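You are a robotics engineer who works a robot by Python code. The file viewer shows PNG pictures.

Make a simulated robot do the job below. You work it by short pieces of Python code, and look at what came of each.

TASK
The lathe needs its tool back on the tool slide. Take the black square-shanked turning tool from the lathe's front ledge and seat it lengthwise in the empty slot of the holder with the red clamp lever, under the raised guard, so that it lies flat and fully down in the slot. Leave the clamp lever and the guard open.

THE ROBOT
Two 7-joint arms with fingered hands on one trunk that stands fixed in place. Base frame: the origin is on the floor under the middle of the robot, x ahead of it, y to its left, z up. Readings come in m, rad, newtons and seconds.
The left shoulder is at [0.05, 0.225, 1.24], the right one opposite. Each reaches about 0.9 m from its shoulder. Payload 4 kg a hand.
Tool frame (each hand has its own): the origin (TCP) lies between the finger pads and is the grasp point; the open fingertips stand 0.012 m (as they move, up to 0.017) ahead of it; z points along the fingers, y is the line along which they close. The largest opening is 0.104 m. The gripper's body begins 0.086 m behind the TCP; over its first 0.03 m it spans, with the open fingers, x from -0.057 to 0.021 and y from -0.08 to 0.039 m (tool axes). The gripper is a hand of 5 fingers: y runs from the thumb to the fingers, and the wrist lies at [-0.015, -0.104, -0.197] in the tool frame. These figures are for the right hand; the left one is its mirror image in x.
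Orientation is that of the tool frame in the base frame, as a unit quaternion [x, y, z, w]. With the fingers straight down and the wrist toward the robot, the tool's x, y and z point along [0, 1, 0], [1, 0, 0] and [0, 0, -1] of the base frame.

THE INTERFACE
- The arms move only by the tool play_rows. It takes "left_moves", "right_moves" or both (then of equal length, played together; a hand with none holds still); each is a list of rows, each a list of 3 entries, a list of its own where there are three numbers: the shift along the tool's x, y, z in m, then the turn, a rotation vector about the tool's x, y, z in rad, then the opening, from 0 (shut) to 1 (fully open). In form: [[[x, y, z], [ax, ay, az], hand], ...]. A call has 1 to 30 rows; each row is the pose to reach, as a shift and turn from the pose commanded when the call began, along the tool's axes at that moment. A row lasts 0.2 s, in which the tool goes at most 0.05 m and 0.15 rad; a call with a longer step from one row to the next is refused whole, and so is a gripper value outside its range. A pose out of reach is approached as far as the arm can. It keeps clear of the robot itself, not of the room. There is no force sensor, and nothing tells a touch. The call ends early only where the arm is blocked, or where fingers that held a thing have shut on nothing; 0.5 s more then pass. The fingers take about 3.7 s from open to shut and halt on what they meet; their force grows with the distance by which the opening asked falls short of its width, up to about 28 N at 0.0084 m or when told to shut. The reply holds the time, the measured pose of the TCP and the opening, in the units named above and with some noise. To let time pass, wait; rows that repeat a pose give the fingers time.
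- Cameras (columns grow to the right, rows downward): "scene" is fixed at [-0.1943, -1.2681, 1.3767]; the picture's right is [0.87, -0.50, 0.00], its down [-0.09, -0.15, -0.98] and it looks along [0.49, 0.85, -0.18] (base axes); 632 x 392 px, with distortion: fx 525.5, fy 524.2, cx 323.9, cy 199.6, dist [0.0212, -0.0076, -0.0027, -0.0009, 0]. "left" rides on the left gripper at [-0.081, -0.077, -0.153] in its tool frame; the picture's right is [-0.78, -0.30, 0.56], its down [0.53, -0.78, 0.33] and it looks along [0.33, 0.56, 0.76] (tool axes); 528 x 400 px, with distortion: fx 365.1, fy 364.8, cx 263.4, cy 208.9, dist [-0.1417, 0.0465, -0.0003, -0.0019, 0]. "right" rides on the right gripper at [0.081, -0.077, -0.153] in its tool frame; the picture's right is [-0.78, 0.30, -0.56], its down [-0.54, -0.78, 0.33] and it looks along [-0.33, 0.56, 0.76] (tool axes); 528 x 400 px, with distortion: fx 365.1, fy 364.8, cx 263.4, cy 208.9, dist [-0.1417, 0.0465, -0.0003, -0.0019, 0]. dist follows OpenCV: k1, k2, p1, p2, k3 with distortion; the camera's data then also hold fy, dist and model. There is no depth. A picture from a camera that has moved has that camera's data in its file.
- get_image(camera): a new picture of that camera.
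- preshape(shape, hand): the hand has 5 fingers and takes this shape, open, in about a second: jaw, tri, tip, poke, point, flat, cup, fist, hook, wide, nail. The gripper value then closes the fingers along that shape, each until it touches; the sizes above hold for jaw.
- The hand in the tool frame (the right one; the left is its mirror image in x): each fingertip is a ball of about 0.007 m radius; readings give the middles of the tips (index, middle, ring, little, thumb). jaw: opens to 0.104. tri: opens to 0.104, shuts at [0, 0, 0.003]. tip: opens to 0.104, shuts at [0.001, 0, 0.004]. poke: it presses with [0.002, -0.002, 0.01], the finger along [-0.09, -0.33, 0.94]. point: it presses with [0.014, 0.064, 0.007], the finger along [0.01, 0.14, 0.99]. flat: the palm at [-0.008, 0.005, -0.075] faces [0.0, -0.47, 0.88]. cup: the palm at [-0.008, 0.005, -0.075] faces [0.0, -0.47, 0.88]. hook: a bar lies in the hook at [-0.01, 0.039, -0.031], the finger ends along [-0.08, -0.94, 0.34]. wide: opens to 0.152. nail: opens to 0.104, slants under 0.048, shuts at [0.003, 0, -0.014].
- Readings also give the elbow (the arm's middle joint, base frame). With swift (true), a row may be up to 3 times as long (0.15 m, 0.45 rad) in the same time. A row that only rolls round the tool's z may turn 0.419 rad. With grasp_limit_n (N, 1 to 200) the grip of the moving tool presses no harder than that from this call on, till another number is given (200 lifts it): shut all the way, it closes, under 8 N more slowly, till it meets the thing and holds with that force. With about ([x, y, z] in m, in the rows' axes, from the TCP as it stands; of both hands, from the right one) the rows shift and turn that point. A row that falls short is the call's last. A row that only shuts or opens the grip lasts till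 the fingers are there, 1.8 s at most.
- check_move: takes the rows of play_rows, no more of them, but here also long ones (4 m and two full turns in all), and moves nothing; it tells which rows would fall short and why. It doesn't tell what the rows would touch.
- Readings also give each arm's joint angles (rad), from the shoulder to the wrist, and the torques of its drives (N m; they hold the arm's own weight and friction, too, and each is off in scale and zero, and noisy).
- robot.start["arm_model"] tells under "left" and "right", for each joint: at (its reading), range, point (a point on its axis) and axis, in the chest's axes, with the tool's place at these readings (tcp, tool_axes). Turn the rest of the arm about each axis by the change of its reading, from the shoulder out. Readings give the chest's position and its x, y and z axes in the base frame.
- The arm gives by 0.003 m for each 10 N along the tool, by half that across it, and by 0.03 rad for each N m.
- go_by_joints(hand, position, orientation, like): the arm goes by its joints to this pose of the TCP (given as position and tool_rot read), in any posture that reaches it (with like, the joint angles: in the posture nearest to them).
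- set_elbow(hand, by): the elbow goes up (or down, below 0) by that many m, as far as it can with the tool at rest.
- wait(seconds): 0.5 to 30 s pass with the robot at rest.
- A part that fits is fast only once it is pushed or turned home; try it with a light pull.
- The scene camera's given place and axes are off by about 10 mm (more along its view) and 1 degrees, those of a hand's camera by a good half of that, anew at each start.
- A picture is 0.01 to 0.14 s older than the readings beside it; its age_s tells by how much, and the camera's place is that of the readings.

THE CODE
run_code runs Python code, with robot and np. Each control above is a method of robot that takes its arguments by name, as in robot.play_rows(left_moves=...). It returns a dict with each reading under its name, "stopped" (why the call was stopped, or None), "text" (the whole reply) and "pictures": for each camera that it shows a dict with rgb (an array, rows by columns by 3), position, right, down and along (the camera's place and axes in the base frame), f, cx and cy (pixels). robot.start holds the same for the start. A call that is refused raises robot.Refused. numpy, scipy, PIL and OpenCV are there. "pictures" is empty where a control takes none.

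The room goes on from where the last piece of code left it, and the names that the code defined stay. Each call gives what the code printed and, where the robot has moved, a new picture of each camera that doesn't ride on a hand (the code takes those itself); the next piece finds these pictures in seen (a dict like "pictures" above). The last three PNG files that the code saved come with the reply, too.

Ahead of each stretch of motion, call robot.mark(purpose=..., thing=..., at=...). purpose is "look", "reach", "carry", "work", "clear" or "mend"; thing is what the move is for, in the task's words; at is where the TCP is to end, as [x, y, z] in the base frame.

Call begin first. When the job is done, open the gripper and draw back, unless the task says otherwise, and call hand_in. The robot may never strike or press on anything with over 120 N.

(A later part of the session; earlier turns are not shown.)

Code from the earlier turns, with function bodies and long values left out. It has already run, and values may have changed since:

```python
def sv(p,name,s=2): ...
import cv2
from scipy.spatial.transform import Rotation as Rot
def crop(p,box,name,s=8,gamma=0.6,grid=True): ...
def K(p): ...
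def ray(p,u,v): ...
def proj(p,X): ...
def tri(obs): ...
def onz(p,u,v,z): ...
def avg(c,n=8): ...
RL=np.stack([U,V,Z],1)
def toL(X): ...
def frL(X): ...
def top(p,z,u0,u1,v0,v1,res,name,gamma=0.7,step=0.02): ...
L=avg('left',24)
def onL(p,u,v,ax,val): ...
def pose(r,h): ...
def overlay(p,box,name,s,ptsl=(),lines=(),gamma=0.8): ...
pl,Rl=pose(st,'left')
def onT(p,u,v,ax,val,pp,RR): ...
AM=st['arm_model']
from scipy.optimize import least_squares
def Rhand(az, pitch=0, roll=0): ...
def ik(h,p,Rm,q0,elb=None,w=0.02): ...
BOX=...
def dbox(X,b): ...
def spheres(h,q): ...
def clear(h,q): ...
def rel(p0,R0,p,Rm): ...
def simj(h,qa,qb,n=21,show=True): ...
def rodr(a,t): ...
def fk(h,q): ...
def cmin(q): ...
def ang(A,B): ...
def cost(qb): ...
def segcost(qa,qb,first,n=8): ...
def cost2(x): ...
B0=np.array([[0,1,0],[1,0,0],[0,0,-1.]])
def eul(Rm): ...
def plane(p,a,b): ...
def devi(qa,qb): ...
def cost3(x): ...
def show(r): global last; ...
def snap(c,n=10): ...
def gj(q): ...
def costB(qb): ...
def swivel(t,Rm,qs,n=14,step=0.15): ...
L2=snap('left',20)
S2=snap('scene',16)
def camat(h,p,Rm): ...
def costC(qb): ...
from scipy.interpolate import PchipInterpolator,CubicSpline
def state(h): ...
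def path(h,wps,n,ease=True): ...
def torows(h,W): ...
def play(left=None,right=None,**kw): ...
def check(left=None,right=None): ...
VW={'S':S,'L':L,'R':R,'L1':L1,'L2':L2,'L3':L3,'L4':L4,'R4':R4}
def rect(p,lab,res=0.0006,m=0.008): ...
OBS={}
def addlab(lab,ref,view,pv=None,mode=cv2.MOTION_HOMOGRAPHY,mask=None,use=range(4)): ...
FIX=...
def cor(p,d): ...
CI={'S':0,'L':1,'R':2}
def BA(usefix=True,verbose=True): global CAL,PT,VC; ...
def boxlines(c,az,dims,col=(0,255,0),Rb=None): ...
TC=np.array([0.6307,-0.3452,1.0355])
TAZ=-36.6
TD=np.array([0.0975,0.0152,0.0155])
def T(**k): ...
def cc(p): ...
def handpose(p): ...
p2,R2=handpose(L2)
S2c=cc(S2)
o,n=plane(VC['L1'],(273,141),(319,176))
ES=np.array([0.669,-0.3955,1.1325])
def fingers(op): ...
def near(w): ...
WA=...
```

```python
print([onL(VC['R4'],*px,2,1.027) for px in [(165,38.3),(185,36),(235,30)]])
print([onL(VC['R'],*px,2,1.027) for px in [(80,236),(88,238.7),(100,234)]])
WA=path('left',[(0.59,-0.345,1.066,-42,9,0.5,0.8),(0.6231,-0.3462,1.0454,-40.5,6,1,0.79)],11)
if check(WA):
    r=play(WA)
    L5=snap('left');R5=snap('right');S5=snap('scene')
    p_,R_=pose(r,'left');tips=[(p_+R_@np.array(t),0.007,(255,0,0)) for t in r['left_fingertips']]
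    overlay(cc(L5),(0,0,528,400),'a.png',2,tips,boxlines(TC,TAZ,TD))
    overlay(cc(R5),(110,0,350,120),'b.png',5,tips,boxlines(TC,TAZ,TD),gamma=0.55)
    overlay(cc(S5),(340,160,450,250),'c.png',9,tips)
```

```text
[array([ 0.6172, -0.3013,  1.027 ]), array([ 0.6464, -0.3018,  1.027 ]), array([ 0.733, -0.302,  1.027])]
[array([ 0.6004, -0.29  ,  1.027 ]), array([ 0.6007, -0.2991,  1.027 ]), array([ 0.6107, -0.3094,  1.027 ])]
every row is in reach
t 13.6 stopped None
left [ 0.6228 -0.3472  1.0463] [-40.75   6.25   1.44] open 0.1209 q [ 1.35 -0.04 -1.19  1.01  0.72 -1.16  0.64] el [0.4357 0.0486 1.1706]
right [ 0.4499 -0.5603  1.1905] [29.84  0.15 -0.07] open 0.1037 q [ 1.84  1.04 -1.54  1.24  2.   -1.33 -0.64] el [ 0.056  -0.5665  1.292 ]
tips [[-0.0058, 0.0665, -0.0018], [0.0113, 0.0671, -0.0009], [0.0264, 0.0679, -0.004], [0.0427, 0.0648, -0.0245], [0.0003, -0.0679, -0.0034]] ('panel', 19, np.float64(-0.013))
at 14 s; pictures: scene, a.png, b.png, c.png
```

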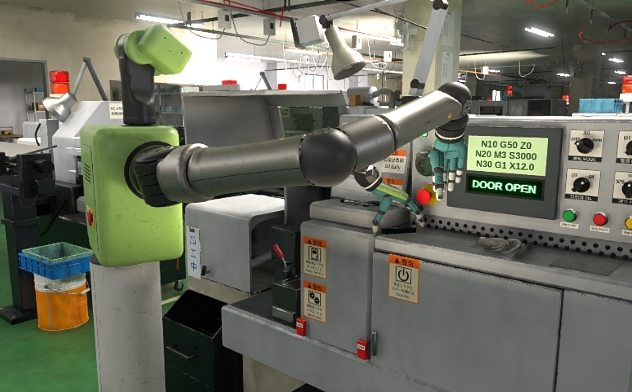

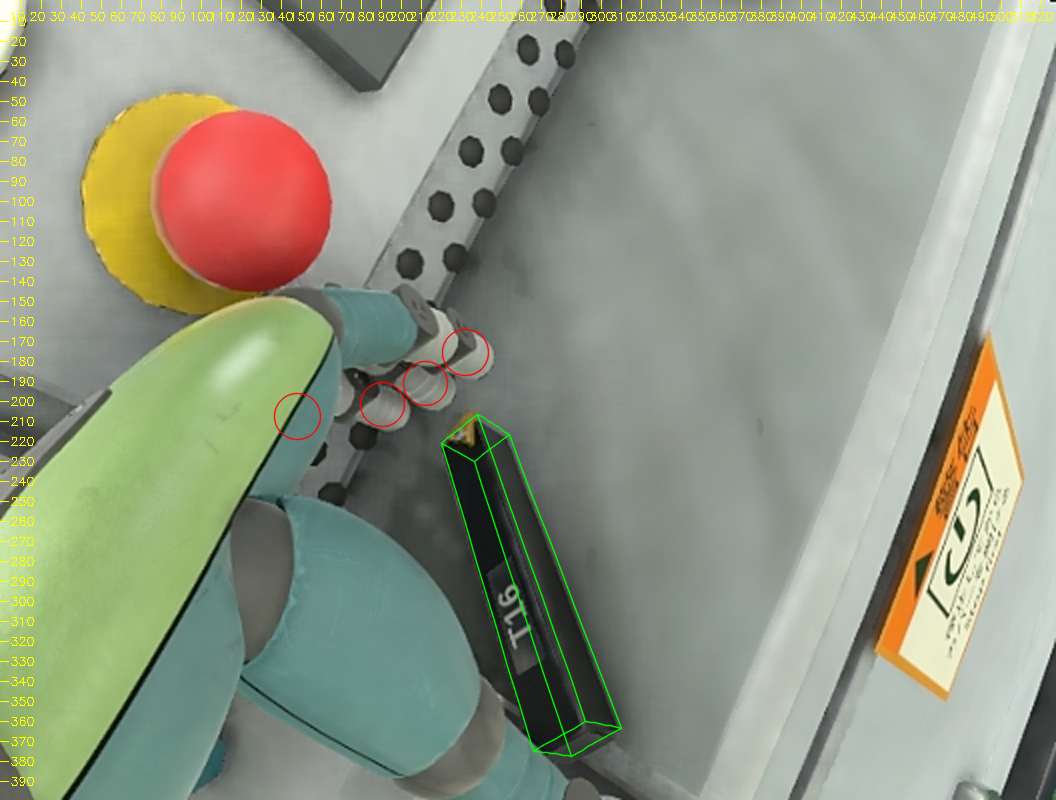

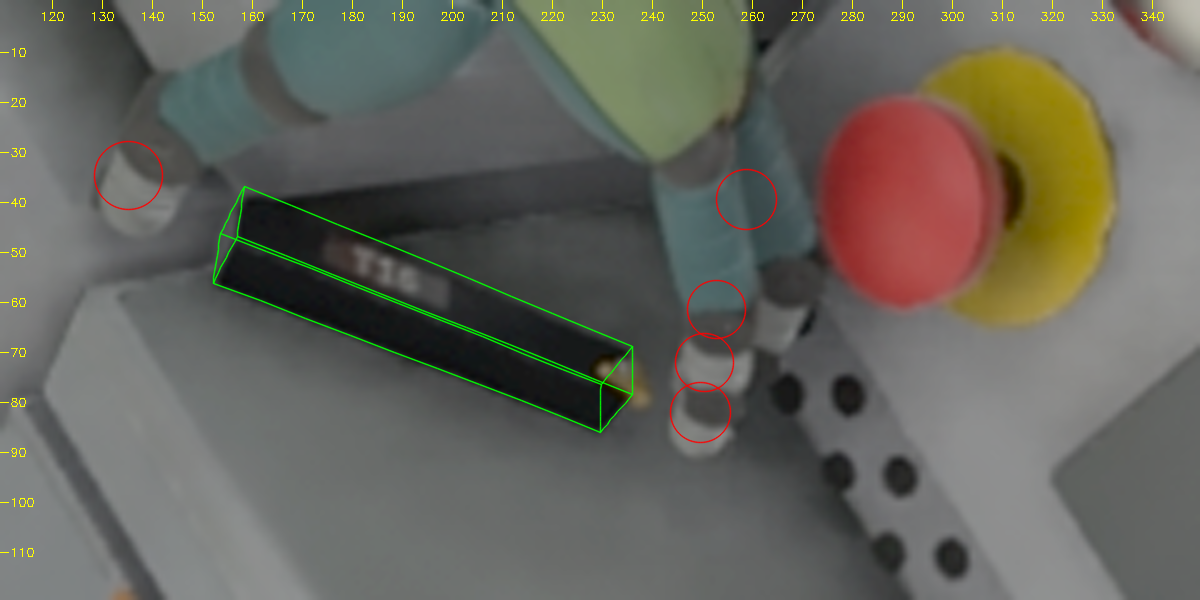

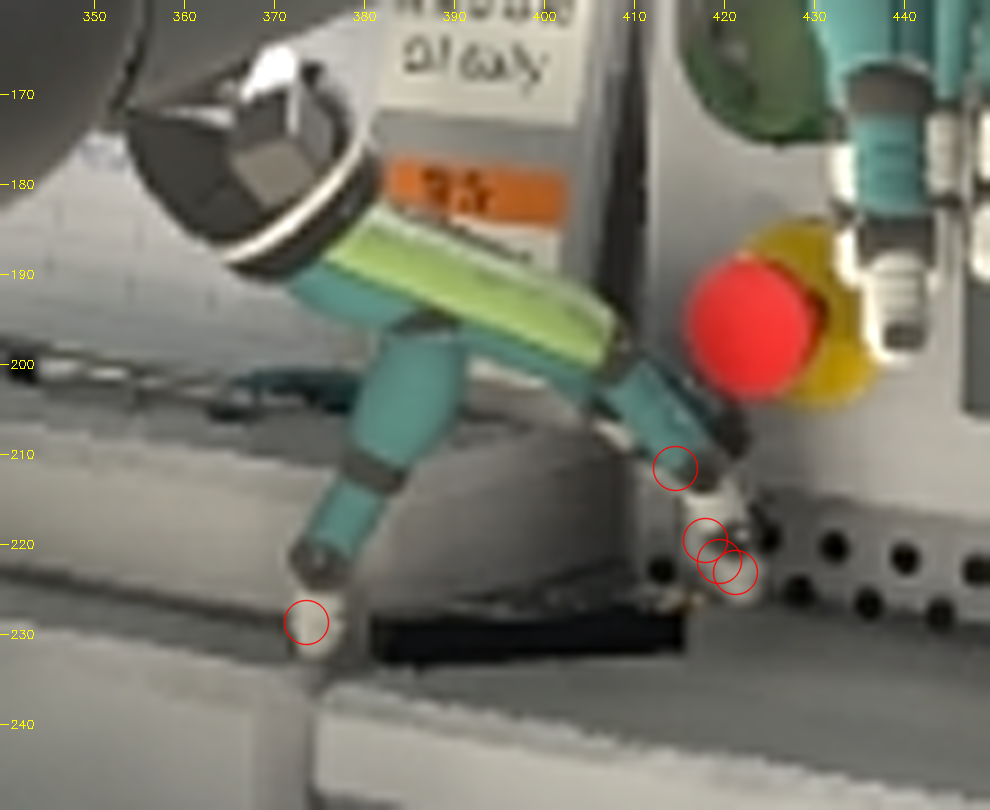

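```python
print(toL(tri([(cc(R5),267.5,55),(cc(S5),420.5,207.5)])[0]))
G=np.array([0.6269,-0.3486,1.0408,-40.3,1,0.5])
Rb=Rot.from_euler('z',TAZ,degrees=True).as_matrix()
print((toL(frL(G[:3])+fingers(0.1036)[2]@Rhand(*G[3:]).T)-TC)@Rb)
WA=path('left',[list(G)+[0.75]],4)
r=play(WA)
L6=snap('left');R6=snap('right');S6=snap('scene')
def views(r,Ln,Rn,Sn,lines):
    p_,R_=pose(r,'left');tips=[(p_+R_@np.array(t),0.007,(255,0,0)) for t in r['left_fingertips']]
    overlay(cc(Ln),(130,120,370,400),'a.png',4,tips,lines)
    overlay(cc(Rn),(110,0,350,120),'b.png',5,tips,lines,gamma=0.55)
    overlay(cc(Sn),(340,160,450,250),'c.png',9,tips)
views(r,L6,R6,S6,boxlines(TC,TAZ,TD))
p_,R_=pose(r,'left');print((toL(p_+np.array(r['left_fingertips'])@R_.T)-TC)@Rb)
```

```text
[ 0.6689 -0.3898  1.0986]
[[ 0.0555 -0.0142  0.0025]
 [ 0.0584  0.0023  0.002 ]
 [ 0.0608  0.0194  0.0069]
 [ 0.0584  0.0339  0.0256]
 [-0.0598 -0.0006  0.0029]]
t 14.8 stopped None
left [ 0.6276 -0.3492  1.0418] [-40.4    1.25   0.81] open 0.1156 q [ 1.44 -0.09 -1.3   0.86  0.92 -1.14  0.6 ] el [0.4282 0.036  1.2004]
right [ 0.4498 -0.5604  1.1905] [29.84  0.15 -0.07] open 0.1037 q [ 1.84  1.04 -1.54  1.24  2.   -1.33 -0.64] el [ 0.056  -0.5665  1.292 ]
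tips [[-0.0061, 0.0618, 0.0002], [0.0112, 0.0631, 0.0026], [0.026, 0.0642, -0.0033], [0.0434, 0.0612, -0.0224], [0.0013, -0.0607, -0.0006]] ('panel', 19, np.float64(-0.025))
[[ 0.0611 -0.0153  0.0074]
 [ 0.0636  0.0019  0.0052]
 [ 0.0656  0.0166  0.0114]
 [ 0.0633  0.0339  0.0306]
 [-0.0606  0.0002  0.0056]]
at 15 s; pictures: scene, a.png, b.png, c.png
```

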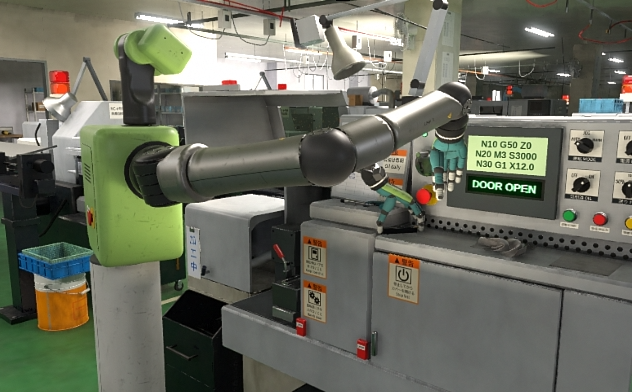

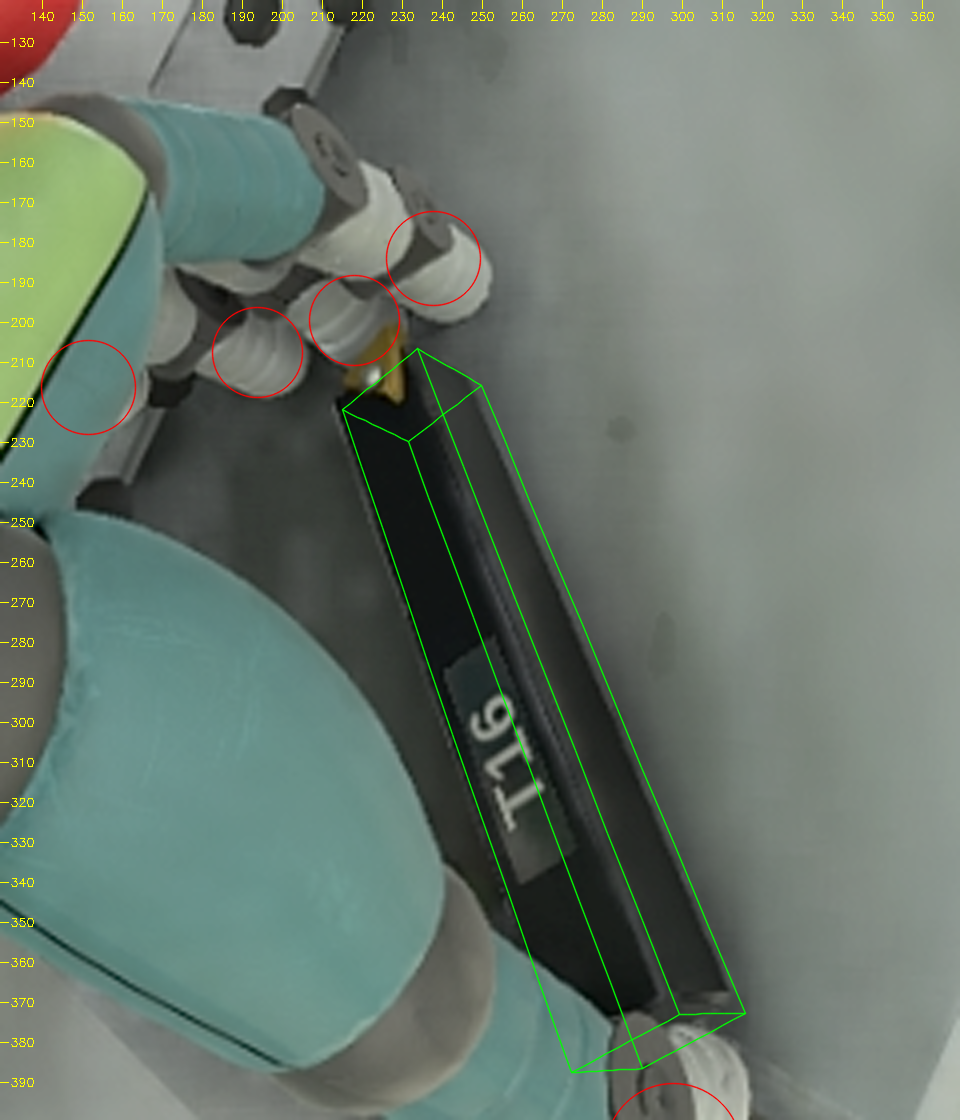

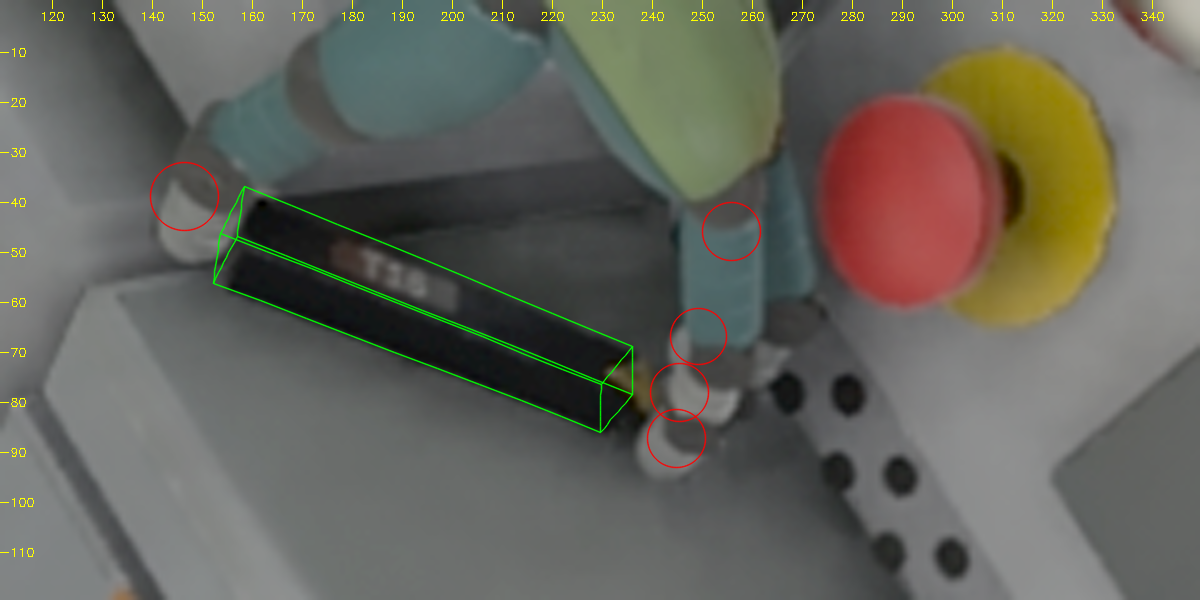

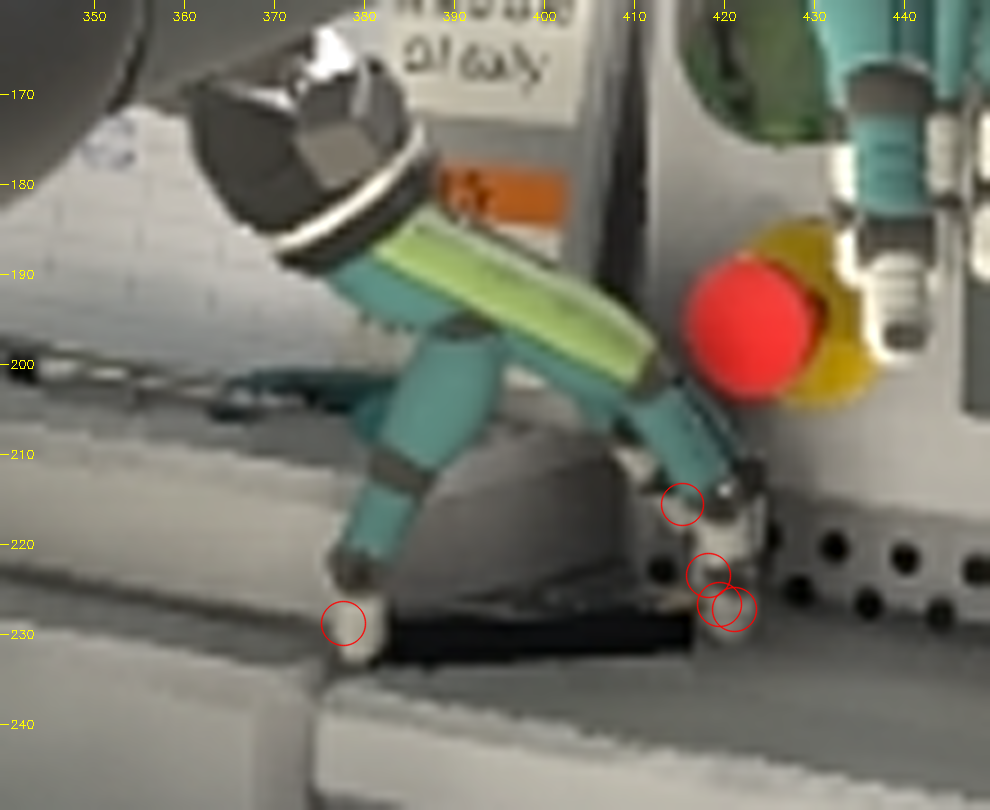

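```python
r=play(np.array([list(G)+[0.58]]*2),grasp_limit_n=12)
print(r['text'])
L7=snap('left');R7=snap('right');S7=snap('scene')
views(r,L7,R7,S7,boxlines(TC,TAZ,TD))
print(robot.get_image(camera='left').keys())
```

```text
t 16.4 stopped None
left [ 0.6275 -0.3492  1.0416] [-40.4    1.25   0.81] open 0.0932 q [ 1.44 -0.09 -1.3   0.86  0.92 -1.14  0.6 ] el [0.4282 0.036  1.2004]
right [ 0.4499 -0.5603  1.1905] [29.84  0.15 -0.07] open 0.1037 q [ 1.84  1.04 -1.54  1.24  2.   -1.33 -0.64] el [ 0.056  -0.5665  1.292 ]
tips [[-0.0064, 0.0414, 0.0057], [0.0111, 0.0581, 0.0027], [0.0271, 0.0462, 0.0], [0.0433, 0.0477, -0.0153], [-0.0008, -0.0525, 0.0025]] ('panel', 19, np.float64(-0.025))
time: 16.4
left_position: [0.7074, -0.1234, 1.0416]
left_tool_rot: [0.825, 0.565, 0.012, 0.005]
left_opening: 0.0932
left_shape: wide
left_fingertips: [[-0.0064, 0.0414, 0.0057], [0.0111, 0.0581, 0.0027], [0.0271, 0.0462, 0.0], [0.0433, 0.0477, -0.0153], [-0.0008, -0.0525, 0.0025]]
left_joint angles: [1.443, -0.087, -1.3, 0.86, 0.918, -1.136, 0.599]
left_joint torques: [19.02, -0.57, 5.1, 3.01, -0.4, 0.55, 0.04]
left_elbow: [0.3925, 0.1748, 1.2004]
right_position: [0.6091, -0.3812, 1.1905]
right_tool_rot: [0.35, 0.937, 0.001, 0.001]
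right_opening: 0.1037
right_shape: jaw
right_fingertips: [[0.0061, 0.0587, 0.0026], [-0.0112, 0.0589, 0.0036], [-0.0278, 0.0592, 0.0], [-0.0431, 0.0572, -0.019], [-0.0004, -0.0586, 0.0013]]
right_joint angles: [1.84, 1.037, -1.543, 1.237, 2.0, -1.333, -0.635]
right_joint torques: [12.2, -2.08, 8.42, 0.19, 0.5, 0.65, -0.16]
right_elbow: [0.2392, -0.5166, 1.292]
left joints allow a turn about the tool's z of: [0.873, -0.698]
chest position: [-0.0002, -0.0004, 1.2413]
chest axes: [[1.0, 0.0, 0.0], [0.0, 1.0, 0.0], [0.0, 0.0, 1.0]]
dict_keys(['stopped', 'text', 'taken', 'pictures'])
at 16 s; pictures: scene, a.png, b.png, c.png
```

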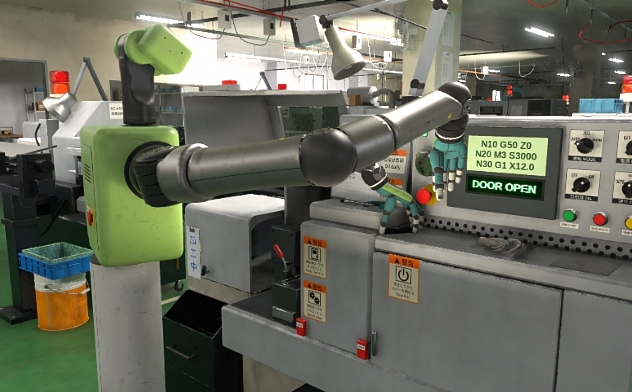

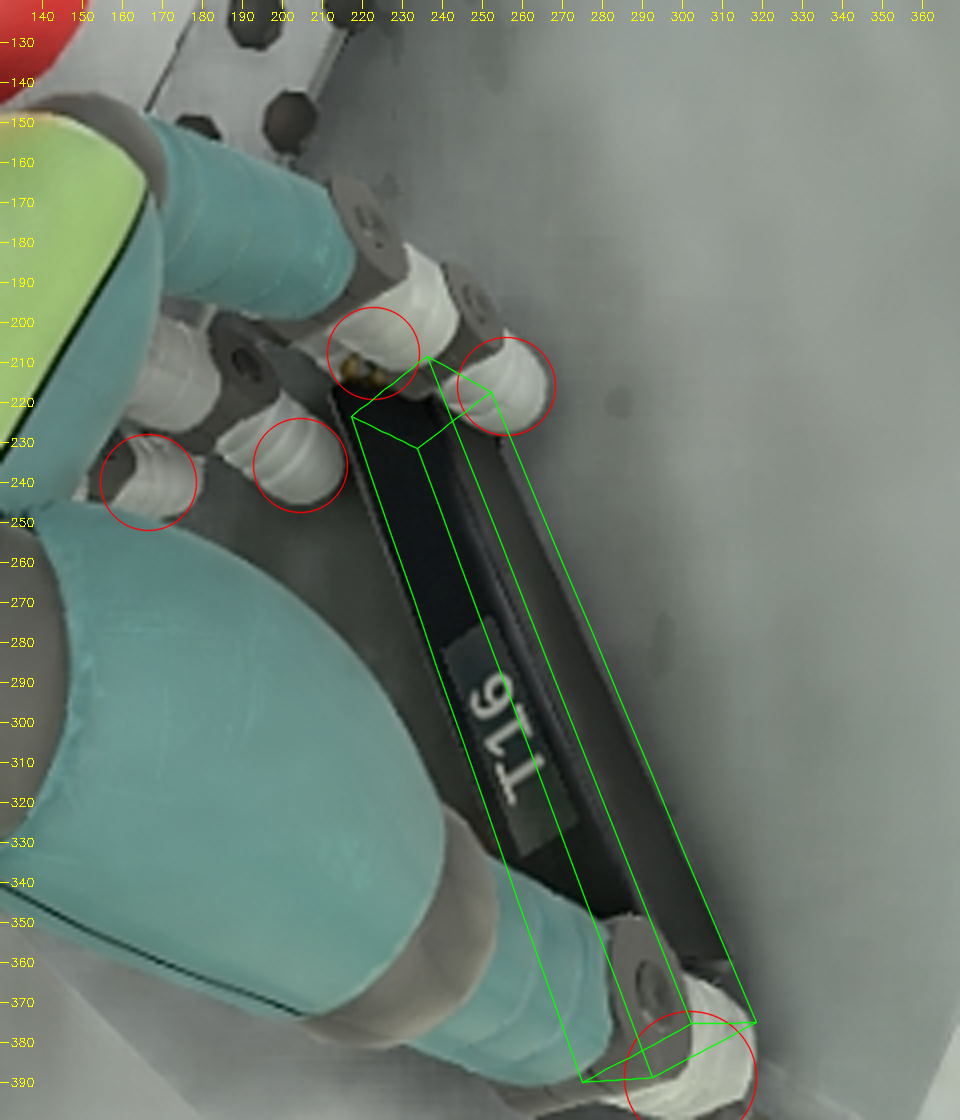

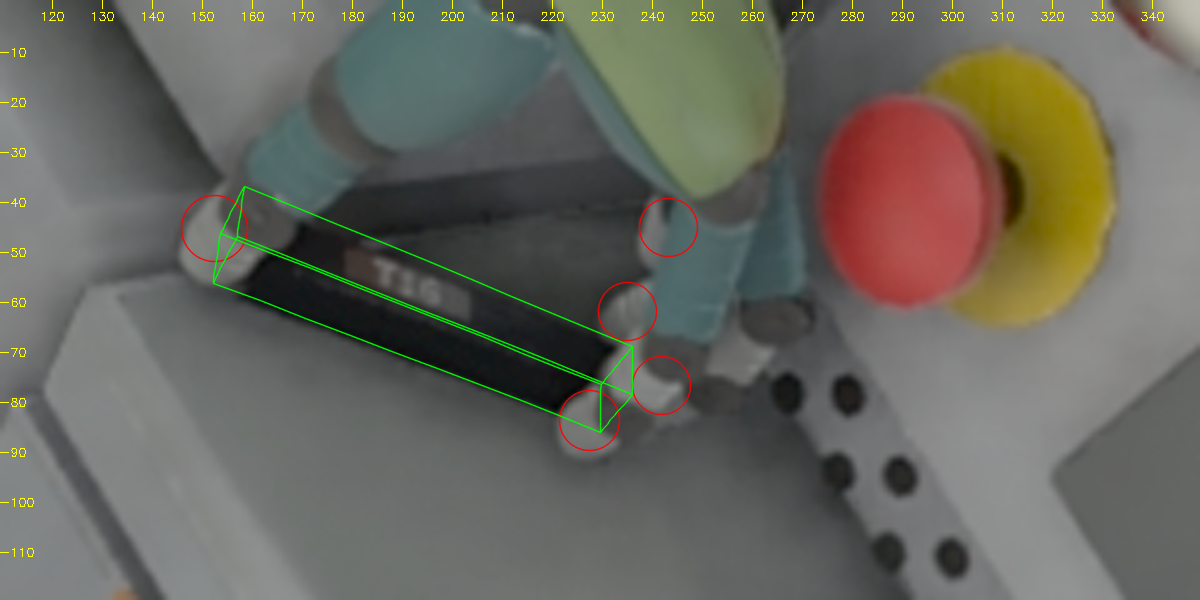

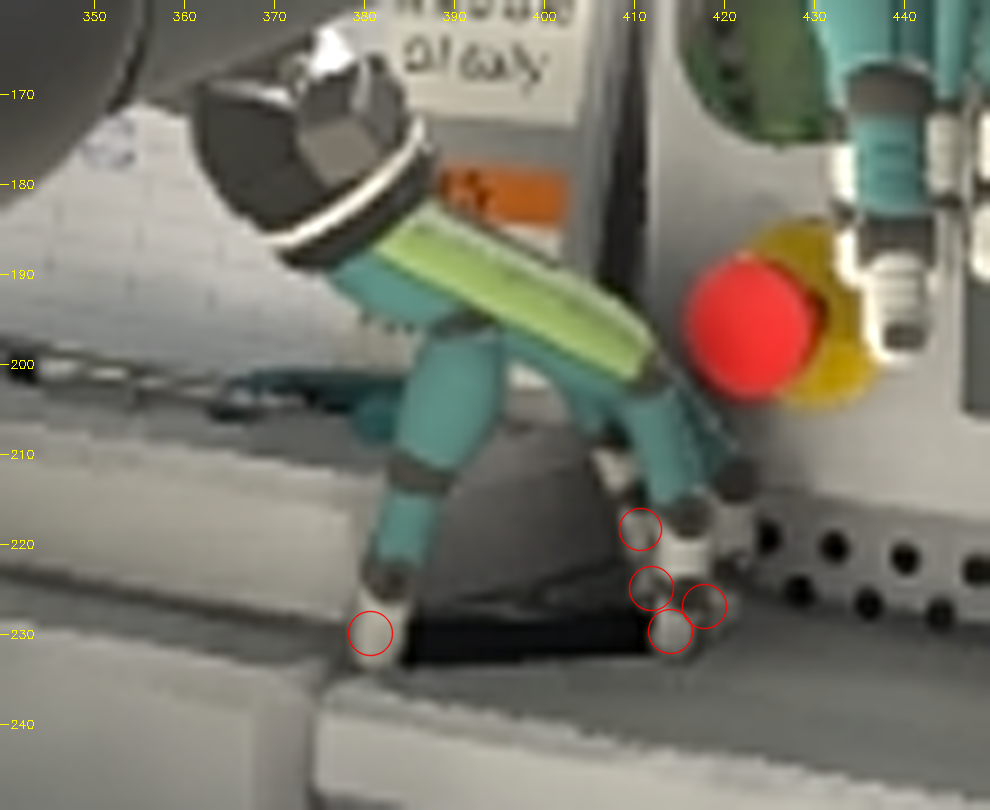

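```python
robot.mark(purpose='carry',thing='black square-shanked turning tool',at=[float(v) for v in frL((0.672,0.088,0.797))])
o=0.58
WA=path('left',[(0.6245,-0.348,1.046,-40.3,1.5,0.5,o),(0.605,-0.346,1.055,-40.3,2.5,0.5,o)],7)
r=play(WA)
L8=snap('left');R8=snap('right');S8=snap('scene')
views(r,L8,R8,S8,[])
```

```text
t 18.2 stopped None
left [ 0.6051 -0.3468  1.0553] [-40.35   2.72   0.92] open 0.0919 q [ 1.53 -0.02 -1.47  1.02  1.02 -1.11  0.76] el [0.4413 0.0532 1.2292]
right [ 0.45   -0.5605  1.1904] [29.84  0.15 -0.07] open 0.1037 q [ 1.84  1.04 -1.54  1.24  2.   -1.33 -0.64] el [ 0.056  -0.5665  1.292 ]
tips [[-0.0047, 0.0434, 0.0042], [0.0108, 0.0556, 0.0039], [0.0267, 0.0442, 0.0009], [0.0429, 0.0446, -0.0138], [0.0004, -0.0561, 0.0035]] ('panel', 19, np.float64(-0.004))
at 18 s; pictures: scene, a.png, b.png, c.png
```

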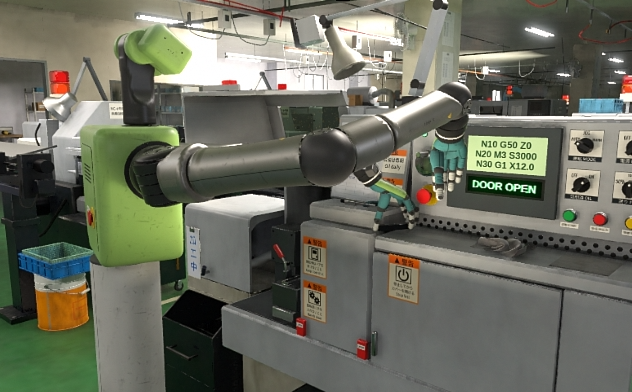

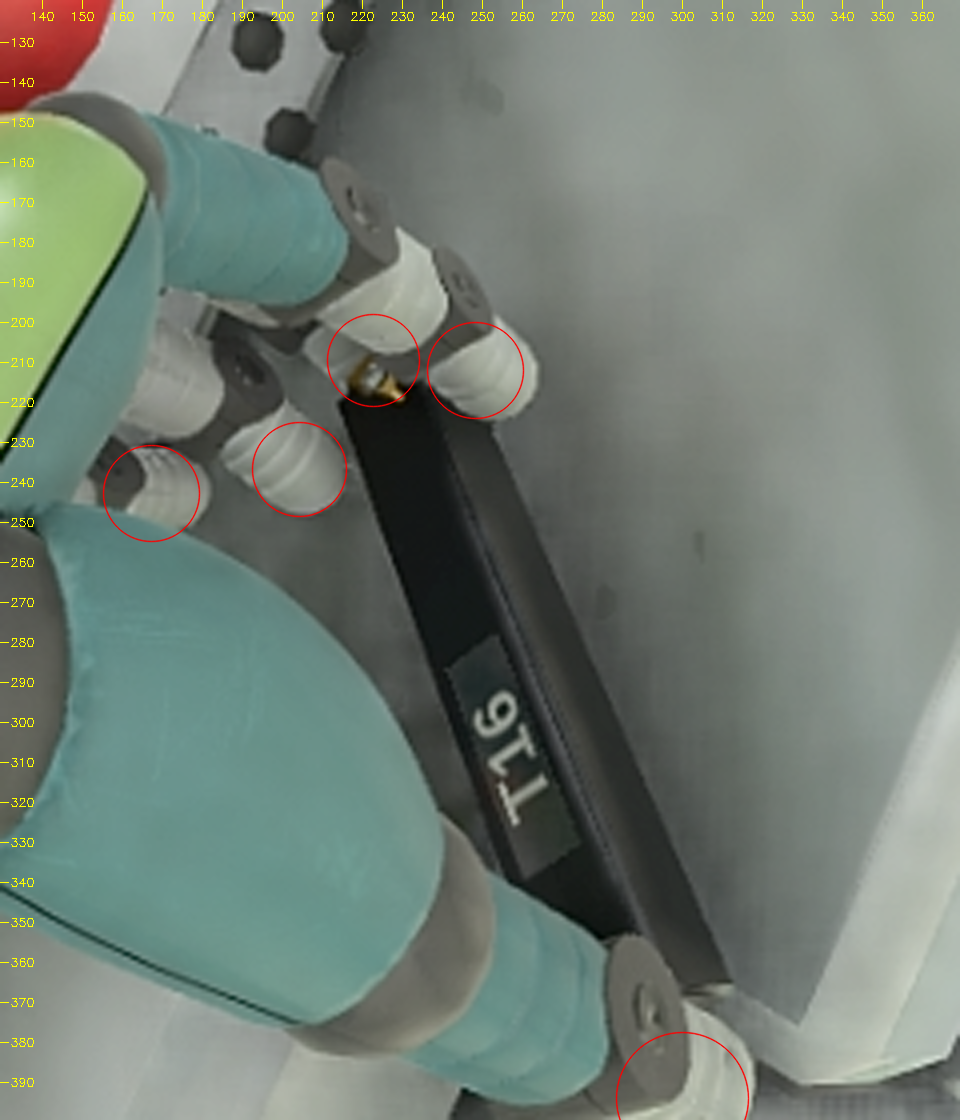

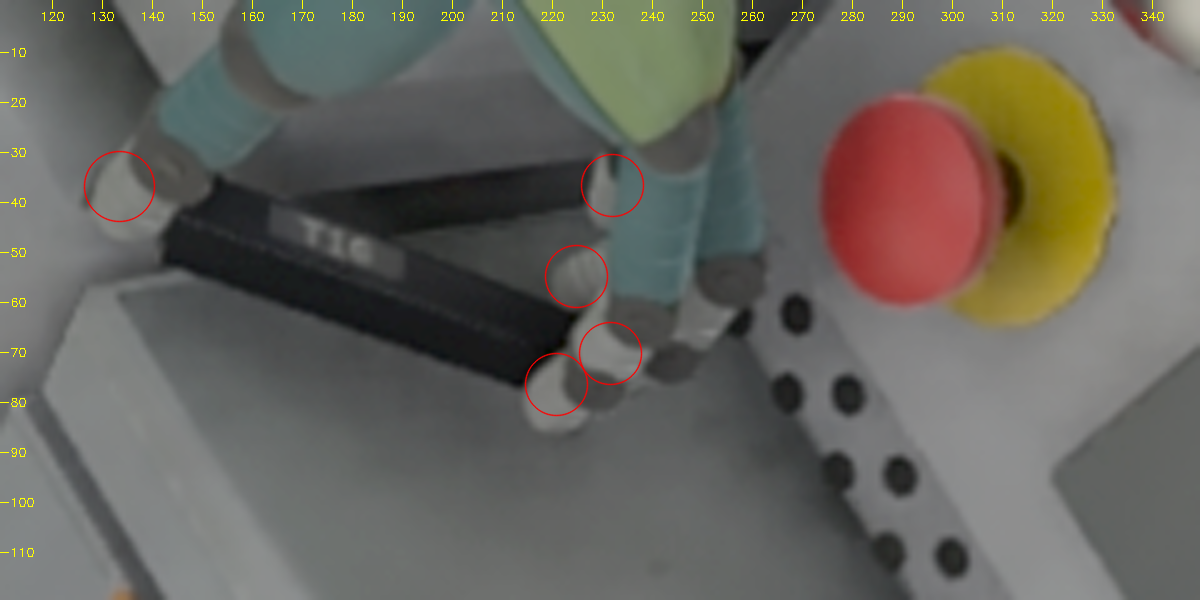

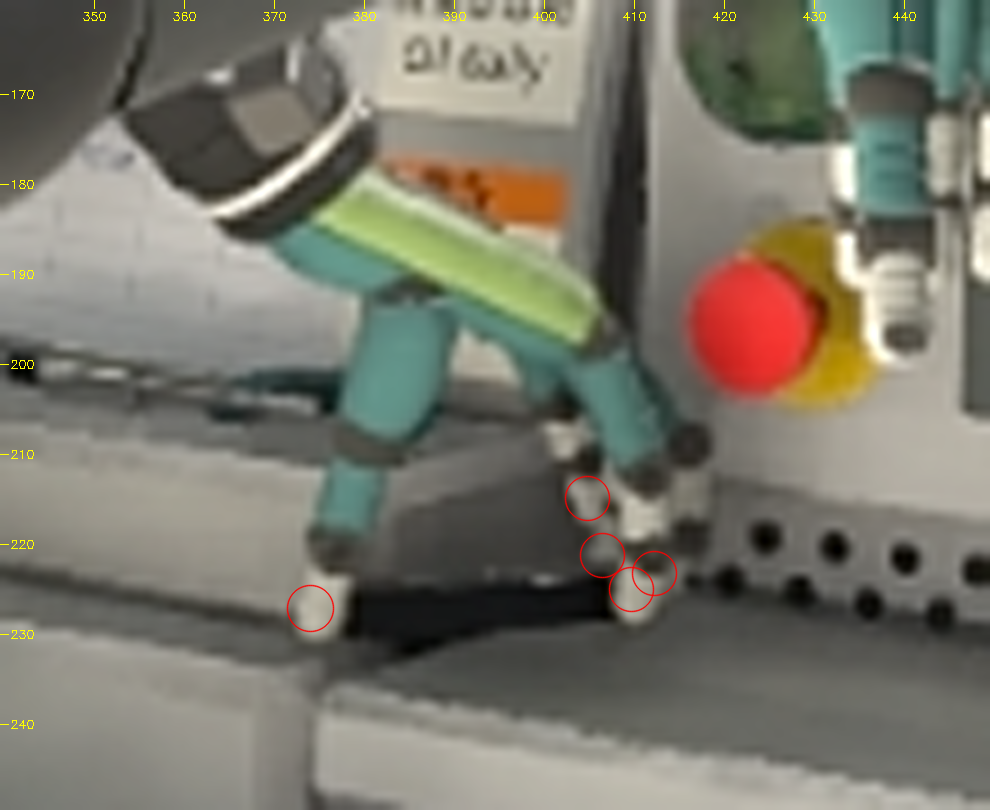

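```python
def shift(a,b,box=(238,280,275,338)):
    x0,y0,x1,y1=box;g=lambda p:p['rgb'][y0:y1,x0:x1].mean(2).astype(np.float32)
    m=np.zeros((y1-y0,x1-x0),np.uint8);cv2.fillPoly(m,[np.array([(241,287),(254,280),(273,329),(261,337)])-[x0,y0]],1)
    c,H=cv2.findTransformECC(g(a),g(b),np.eye(2,3,dtype=np.float32),cv2.MOTION_TRANSLATION,(3,100,1e-6),m,3);return round(c,3),H[:,2]
r=robot.wait(seconds=1.5);show(r)
L9=snap('left',16);R9=snap('right',16);print(shift(L8,L9))
crop(L9,(200,195,330,385),'a.png',6,gamma=0.5)
crop(R9,(125,20,245,95),'b.png',10,gamma=0.5)
```

```text
t 19.8 stopped None
left [ 0.6057 -0.3465  1.0541] [-40.5    2.55   0.89] open 0.0895 q [ 1.53 -0.02 -1.47  1.02  1.02 -1.11  0.76] el [0.4415 0.0562 1.2263]
right [ 0.45   -0.5603  1.1904] [29.84  0.15 -0.07] open 0.1037 q [ 1.84  1.04 -1.54  1.24  2.   -1.33 -0.64] el [ 0.056  -0.5665  1.292 ]
tips [[-0.0063, 0.0388, 0.0051], [0.0126, 0.0557, 0.0041], [0.0267, 0.0442, 0.0009], [0.0429, 0.0446, -0.0138], [-0.0003, -0.0538, 0.0025]] ('panel', 19, np.float64(-0.004))
(0.993, array([-0.8847, -2.0841], dtype=float32))
at 20 s; pictures: scene, a.png, b.png
```

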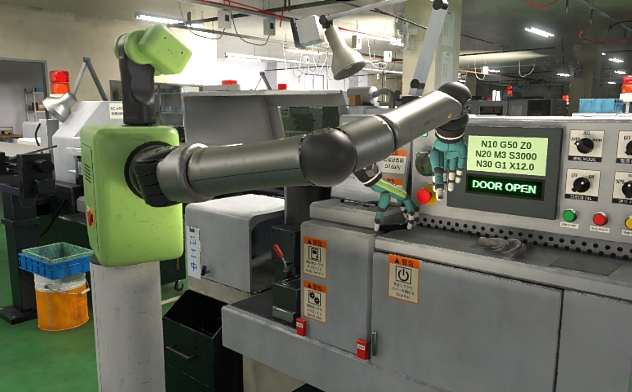

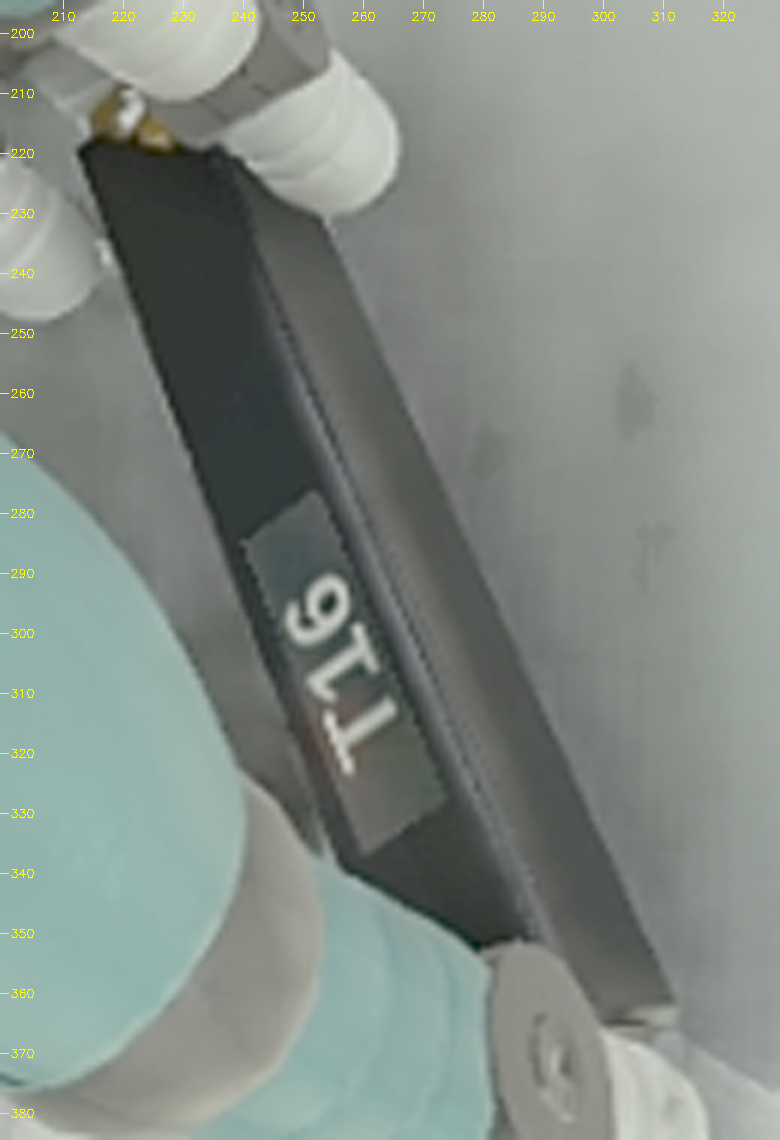

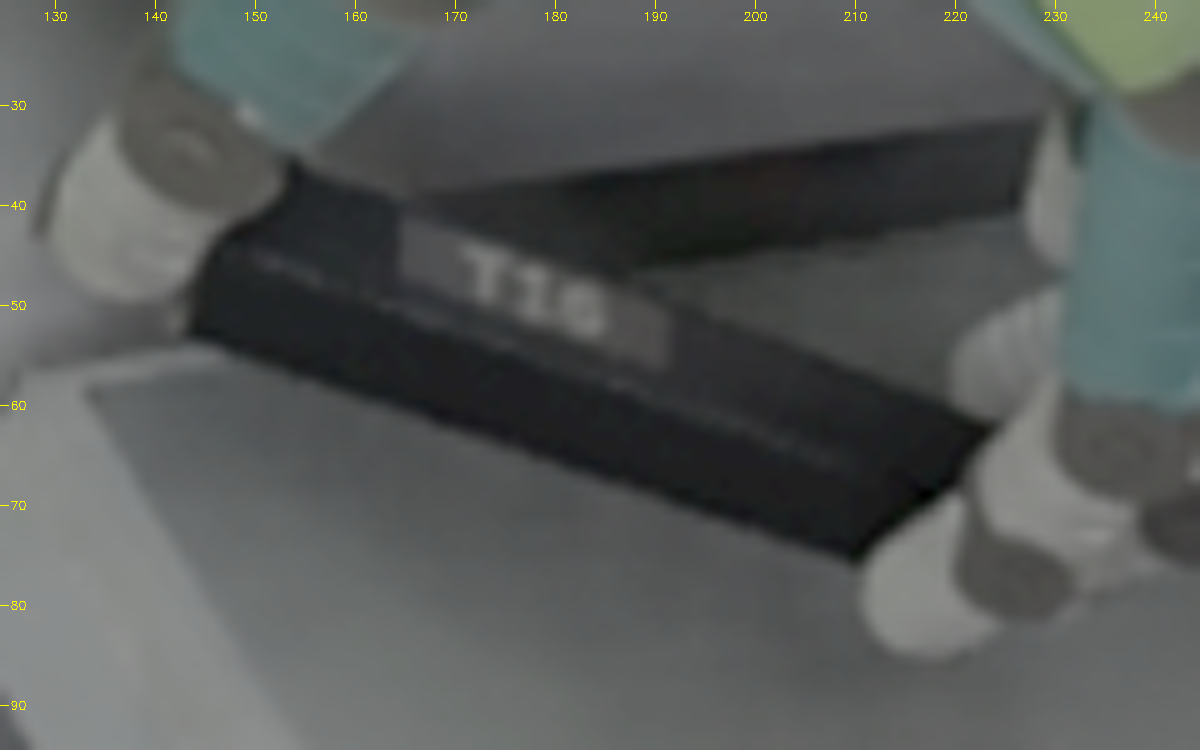

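```python
p9,R9h=handpose(L9);L9c,R9c=cc(L9),cc(R9)
for k,(a,b) in {'FL':((240,285),(191.5,51.2)),'FR':((252.3,276.3),(191.2,56.7)),'RR':((273.7,327),(164.5,47)),'RL':((260,336.7),(164.5,40.7)),'RBR':((312,362.5),(143,53))}.items():
    X,e=tri([(L9c,*a),(R9c,*b)]);print(k,(X-p9)@R9h,toL(X),e)
# tool model points from L4 (tool frame: along, left, up)
TM={}
for k,px in {'FR':(215.8,253),'FL':(207.6,259.3),'RR':(225.5,282.3)}.items(): TM[k]=(onL(VC['L4'],*px,2,TC[2]+TD[2]/2)-TC)@Rb
TM['RL']=TM['RR']+TM['FL']-TM['FR'];TM['FTL']=np.array([TD[0],TD[1]-0.001,TD[2]])/2;TM['RBR']=np.array([-TD[0]+0.001,-TD[1]+0.001,-TD[2]])/2
print(TM)
def fitin(Ln,obs,edges=(),extra=None):
    pp,RR=handpose(Ln);c=cc(Ln)
    def W(x,P): return pp+(x[:3]+np.atleast_2d(P)@(B0.T@Rot.from_euler('ZYX',x[3:],degrees=True).as_matrix()).T)@RR.T
    def f(x):
        r=[proj(c,W(x,TM[k]))[0]-v for k,v in obs.items()]
        for (sy,sz),px in edges:
            q=proj(c,W(x,np.array([[t,sy*(TD[1]/2-0.0004),sz*(TD[2]/2-0.0004)] for t in np.linspace(-0.05,0.05,11)])));i=min(9,np.linalg.norm(q-px,axis=1).argmin());d=q[i+1]-q[i];e=px-q[i];r.append([(d[0]*e[1]-d[1]*e[0])/np.linalg.norm(d)])
        if extra: r+=[0.5*(proj(extra[0],W(x,TM[k]))[0]-v) for k,v in extra[1].items()]
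        return np.concatenate(r)
    s=least_squares(f,[0.005,0,0.006,4,0,0],x_scale=[.001]*3+[1]*3);print(s.x,np.round(s.fun,1));return s.x
ob={'FL':(240,285),'FR':(252.3,276.3),'RR':(273.7,327),'RL':(260,336.7),'RBR':(312,362.5),'FTL':(212.3,219.5)}
ed=[((-1,-1),np.array((253.5,231))),((1,1),np.array((255,336)))]
XT=fitin(L9,ob,ed)
XT2=fitin(L9,ob,ed,(R9c,{'FL':(191.5,51.2),'FR':(191.2,56.7),'RR':(164.5,47),'RL':(164.5,40.7),'RBR':(143,53)}))
```

```text
FL [0.0157 0.0067 0.0035] [ 0.6199 -0.3393  1.0506] [array([-0.1, -0.1]), array([-0.1,  0. ])]
FR [0.0065 0.007  0.0025] [ 0.6141 -0.3466  1.0514] [array([-0.4, -0.2]), array([-0.2,  0.1])]
RR [ 0.0027 -0.0234  0.0007] [ 0.5885 -0.3297  1.0518] [array([-0.4, -0.4]), array([-0.2,  0. ])]
RL [ 0.0114 -0.0247  0.0006] [ 0.5931 -0.3222  1.052 ] [array([-0.2, -0.2]), array([-0.1,  0. ])]
RBR [-0.0032 -0.0424  0.015 ] [ 0.5708 -0.3221  1.0366] [array([-1.4, -1.9]), array([-1.1, -0.1])]
{'FR': array([ 0.0004, -0.0041,  0.0077]), 'FL': array([0.001 , 0.0048, 0.0077]), 'RR': array([-0.0298, -0.0042,  0.0077]), 'RL': array([-0.0291,  0.0047,  0.0077]), 'FTL': array([0.0488, 0.0071, 0.0077]), 'RBR': array([-0.0483, -0.0071, -0.0077])}
[ 0.0067  0.0033  0.0051  5.4584  1.8629 -3.7765] [-0.1 -0.9 -0.  -0.5  0.1  1.3 -0.2 -0.3  0.  -0.1  0.2  0.5  0.3 -0.4]
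[ 0.0077  0.0042  0.007   5.0007  0.9684 -3.8297] [ 0.1 -0.8  0.1 -0.2  0.1  1.4 -0.1 -0.5 -0.7 -0.8  0.3  0.4  0.4 -0.7
 -0.3 -0.6 -0.5 -0.6 -0.6 -0.6 -0.1 -0.2 -0.8 -0.4]
at 20 s; pictures: none, as the robot has not moved
```

```python
def jac(q):
    t,Rm,_=fk('left',q);J=np.zeros((6,7))
    for i in range(7):
        d=np.zeros(7);d[i]=1e-5;t2,R2_,_=fk('left',q+d);J[:3,i]=(t2-t)/1e-5;J[3:,i]=Rot.from_matrix(R2_@Rm.T).as_rotvec()/1e-5
    return J
RG=np.array(AM['left']['range'])
def nullv(q):
    n=np.linalg.svd(jac(q))[2][-1];return n*(-np.sign(n[2]))
def track(q,W,drift=lambda q:0):
    out=[];q=np.array(q,float)
    for w in W:
        q=q+nullv(q)*drift(q)
        for it in range(3):
            t,Rm,_=fk('left',q);e=np.concatenate([frL(w[:3])-t,Rot.from_matrix(Rhand(*w[3:6])@Rm.T).as_rotvec()]);q=q+np.linalg.pinv(jac(q))@e
        out.append(q)
    return np.array(out)
hist=[([0.63,0.63,-0.91,2.44,0.42,-1.53,0.8],[(0.404,-0.08,0.988,-45,10,0),(0.43,-0.18,1.0,-46,10,0),(0.47,-0.27,1.05,-46,10,0),(0.535,-0.335,1.085,-46,10,0)],16),
([1.16,-0.02,-0.95,1.45,0.5,-1.43,0.62],[(0.535,-0.335,1.085,-46,10,0),(0.6231,-0.3462,1.0454,-40.5,6,1)],11),
([1.35,-0.04,-1.19,1.01,0.72,-1.16,0.64],[(0.6231,-0.3462,1.0454,-40.5,6,1),G],4),
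([1.44,-0.09,-1.3,0.86,0.92,-1.14,0.6],[G,(0.605,-0.346,1.055,-40.3,2.5,0.5)],7),([1.53,-0.02,-1.47,1.02,1.02,-1.11,0.76],None,0)]
for (qa,W,n),(qb,_,_) in zip(hist,hist[1:]):
    W=np.array(W,float);Wi=PchipInterpolator(np.linspace(0,1,len(W)),W)(np.linspace(0,1,30));q=track(qa,Wi)[-1]
    xm=(q-RG.mean(1))/(np.ptp(RG,axis=1)/2);nv=nullv(q)
    print(n,np.round(q,2),'drift',(qb-q)@nv,'per row',(qb-q)@nv/n,'nv',np.round(nv,2),'x',np.round(xm,2))
```

```text
16 [ 1.14 -0.04 -0.93  1.45  0.48 -1.43  0.6 ] drift 0.04524211642900077 per row 0.002827632276812548 nv [ 0.38  0.28 -0.55 -0.    0.47  0.23  0.45] x [ 0.11 -0.75 -0.36  0.14  0.17 -0.71  0.2 ]
11 [ 1.23 -0.11 -0.94  1.01  0.52 -1.25  0.52] drift 0.38379606081503936 per row 0.034890550983185394 nv [ 0.29  0.21 -0.64 -0.    0.55  0.19  0.35] x [ 0.16 -0.8  -0.37 -0.21  0.18 -0.62  0.17]
4 [ 1.38 -0.11 -1.16  0.86  0.8  -1.19  0.55] drift 0.20066139091503574 per row 0.050165347728758934 nv [ 0.28  0.12 -0.66 -0.    0.59  0.23  0.24] x [ 0.23 -0.8  -0.45 -0.33  0.28 -0.59  0.18]
7 [ 1.44 -0.04 -1.31  1.02  0.88 -1.19  0.7 ] drift 0.25004123157012825 per row 0.03572017593858975 nv [ 0.34  0.09 -0.65 -0.    0.55  0.29  0.26] x [ 0.26 -0.75 -0.51 -0.2   0.31 -0.59  0.23]
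at 20 s; pictures: none, as the robot has not moved
```

```python
def drift(q):
    xm=(q-RG.mean(1))/(np.ptp(RG,axis=1)/2);return np.clip(2.5*(-np.sign(xm)*np.maximum(0,np.abs(xm)-0.72))@nullv(q),-0.07,0.07)
BOX['holder']=((0.61,0.034,0.6),(0.75,0.152,0.787))
qn=np.array(last['left_joint angles'])
def rep(q,W,k=2):
    Q=track(q,W,drift)
    for w,q in list(zip(W,Q))[::-1][::k][::-1]: print(np.round(w[:6],3),np.round(q,2),np.round(toL(fk('left',q)[2][3]),3),clear('left',q))
    return Q
o=0.54
WC=path('left',[(0.52,-0.33,1.06,-40,6,1,o),(0.44,-0.25,1.02,-40,12,1,o),(0.42,-0.08,0.93,-32,12,1,o),(0.46,0.06,0.88,-15,8,0,o),(0.58,0.09,0.87,-5.2,3,0,o),(0.66,0.087,0.85,-5.2,1.5,0,o)],30)
Q=rep(qn,WC)
```

```text
[  0.578  -0.344   1.058 -40.177   3.445   0.704] [ 1.54  0.01 -1.49  1.16  0.98 -1.15  0.87] [0.447 0.067 1.23 ] ('step', 19, np.float64(0.01))
[  0.541  -0.337   1.06  -40.035   4.935   0.942] [ 1.54  0.06 -1.51  1.34  0.91 -1.21  1.01] [0.452 0.08  1.23 ] ('step', 22, np.float64(0.024))
[  0.502  -0.321   1.058 -40.      7.178   1.   ] [ 1.54  0.11 -1.53  1.54  0.83 -1.28  1.16] [0.457 0.097 1.228] ('step', 22, np.float64(0.022))
[  0.459  -0.285   1.039 -40.     10.634   1.   ] [ 1.5   0.19 -1.58  1.81  0.69 -1.35  1.34] [0.464 0.127 1.216] ('ledge', 22, np.float64(0.03))
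[  0.437  -0.237   1.013 -39.906  12.      1.   ] [ 1.46  0.3  -1.63  2.01  0.58 -1.39  1.44] [0.468 0.166 1.2  ] ('head', 22, np.float64(0.033))
[  0.427  -0.18    0.981 -38.034  12.      1.   ] [ 1.4   0.44 -1.69  2.17  0.47 -1.43  1.52] [0.466 0.213 1.181] ('head', 22, np.float64(0.041))
[  0.421  -0.116   0.947 -34.45   12.      1.   ] [ 1.33  0.59 -1.78  2.3   0.33 -1.45  1.59] [0.456 0.267 1.163] ('gside', 7, np.float64(0.028))
[  0.421  -0.055   0.92  -29.974  11.83    0.93 ] [ 1.27  0.75 -1.85  2.38  0.19 -1.44  1.65] [0.436 0.323 1.153] ('gside', 7, np.float64(-0.028))
[  0.434   0.01    0.897 -22.947  10.352   0.417] [ 1.21  0.93 -1.88  2.41  0.12 -1.39  1.69] [0.406 0.382 1.154] ('gside', 7, np.float64(-0.05))
[  0.456   0.055   0.882 -15.996   8.336   0.012] [ 1.17  1.05 -1.86  2.38  0.14 -1.33  1.71] [0.381 0.418 1.161] ('gside', 9, np.float64(-0.009))
[  0.494   0.076   0.876 -10.317   6.165   0.   ] [ 1.2   1.09 -1.82  2.28  0.25 -1.27  1.7 ] [0.377 0.425 1.17 ] ('gside', 9, np.float64(-0.011))
[ 0.55   0.088  0.873 -5.997  3.918  0.   ] [ 1.25  1.07 -1.79  2.12  0.4  -1.18  1.64] [0.383 0.421 1.178] ('gside', 9, np.float64(-0.025))
[ 0.597  0.09   0.867 -5.2    2.598  0.   ] [ 1.28  1.03 -1.77  1.95  0.5  -1.09  1.55] [0.393 0.409 1.18 ] ('gside', 9, np.float64(-0.041))
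[ 0.634  0.089  0.858 -5.2    1.867  0.   ] [ 1.29  0.98 -1.77  1.81  0.57 -1.01  1.48] [0.403 0.394 1.178] ('gside', 9, np.float64(-0.049))
[ 0.66   0.087  0.85  -5.2    1.5    0.   ] [ 1.29  0.94 -1.77  1.69  0.61 -0.95  1.43] [0.412 0.381 1.175] ('gside', 7, np.float64(-0.056))
at 20 s; pictures: none, as the robot has not moved
```

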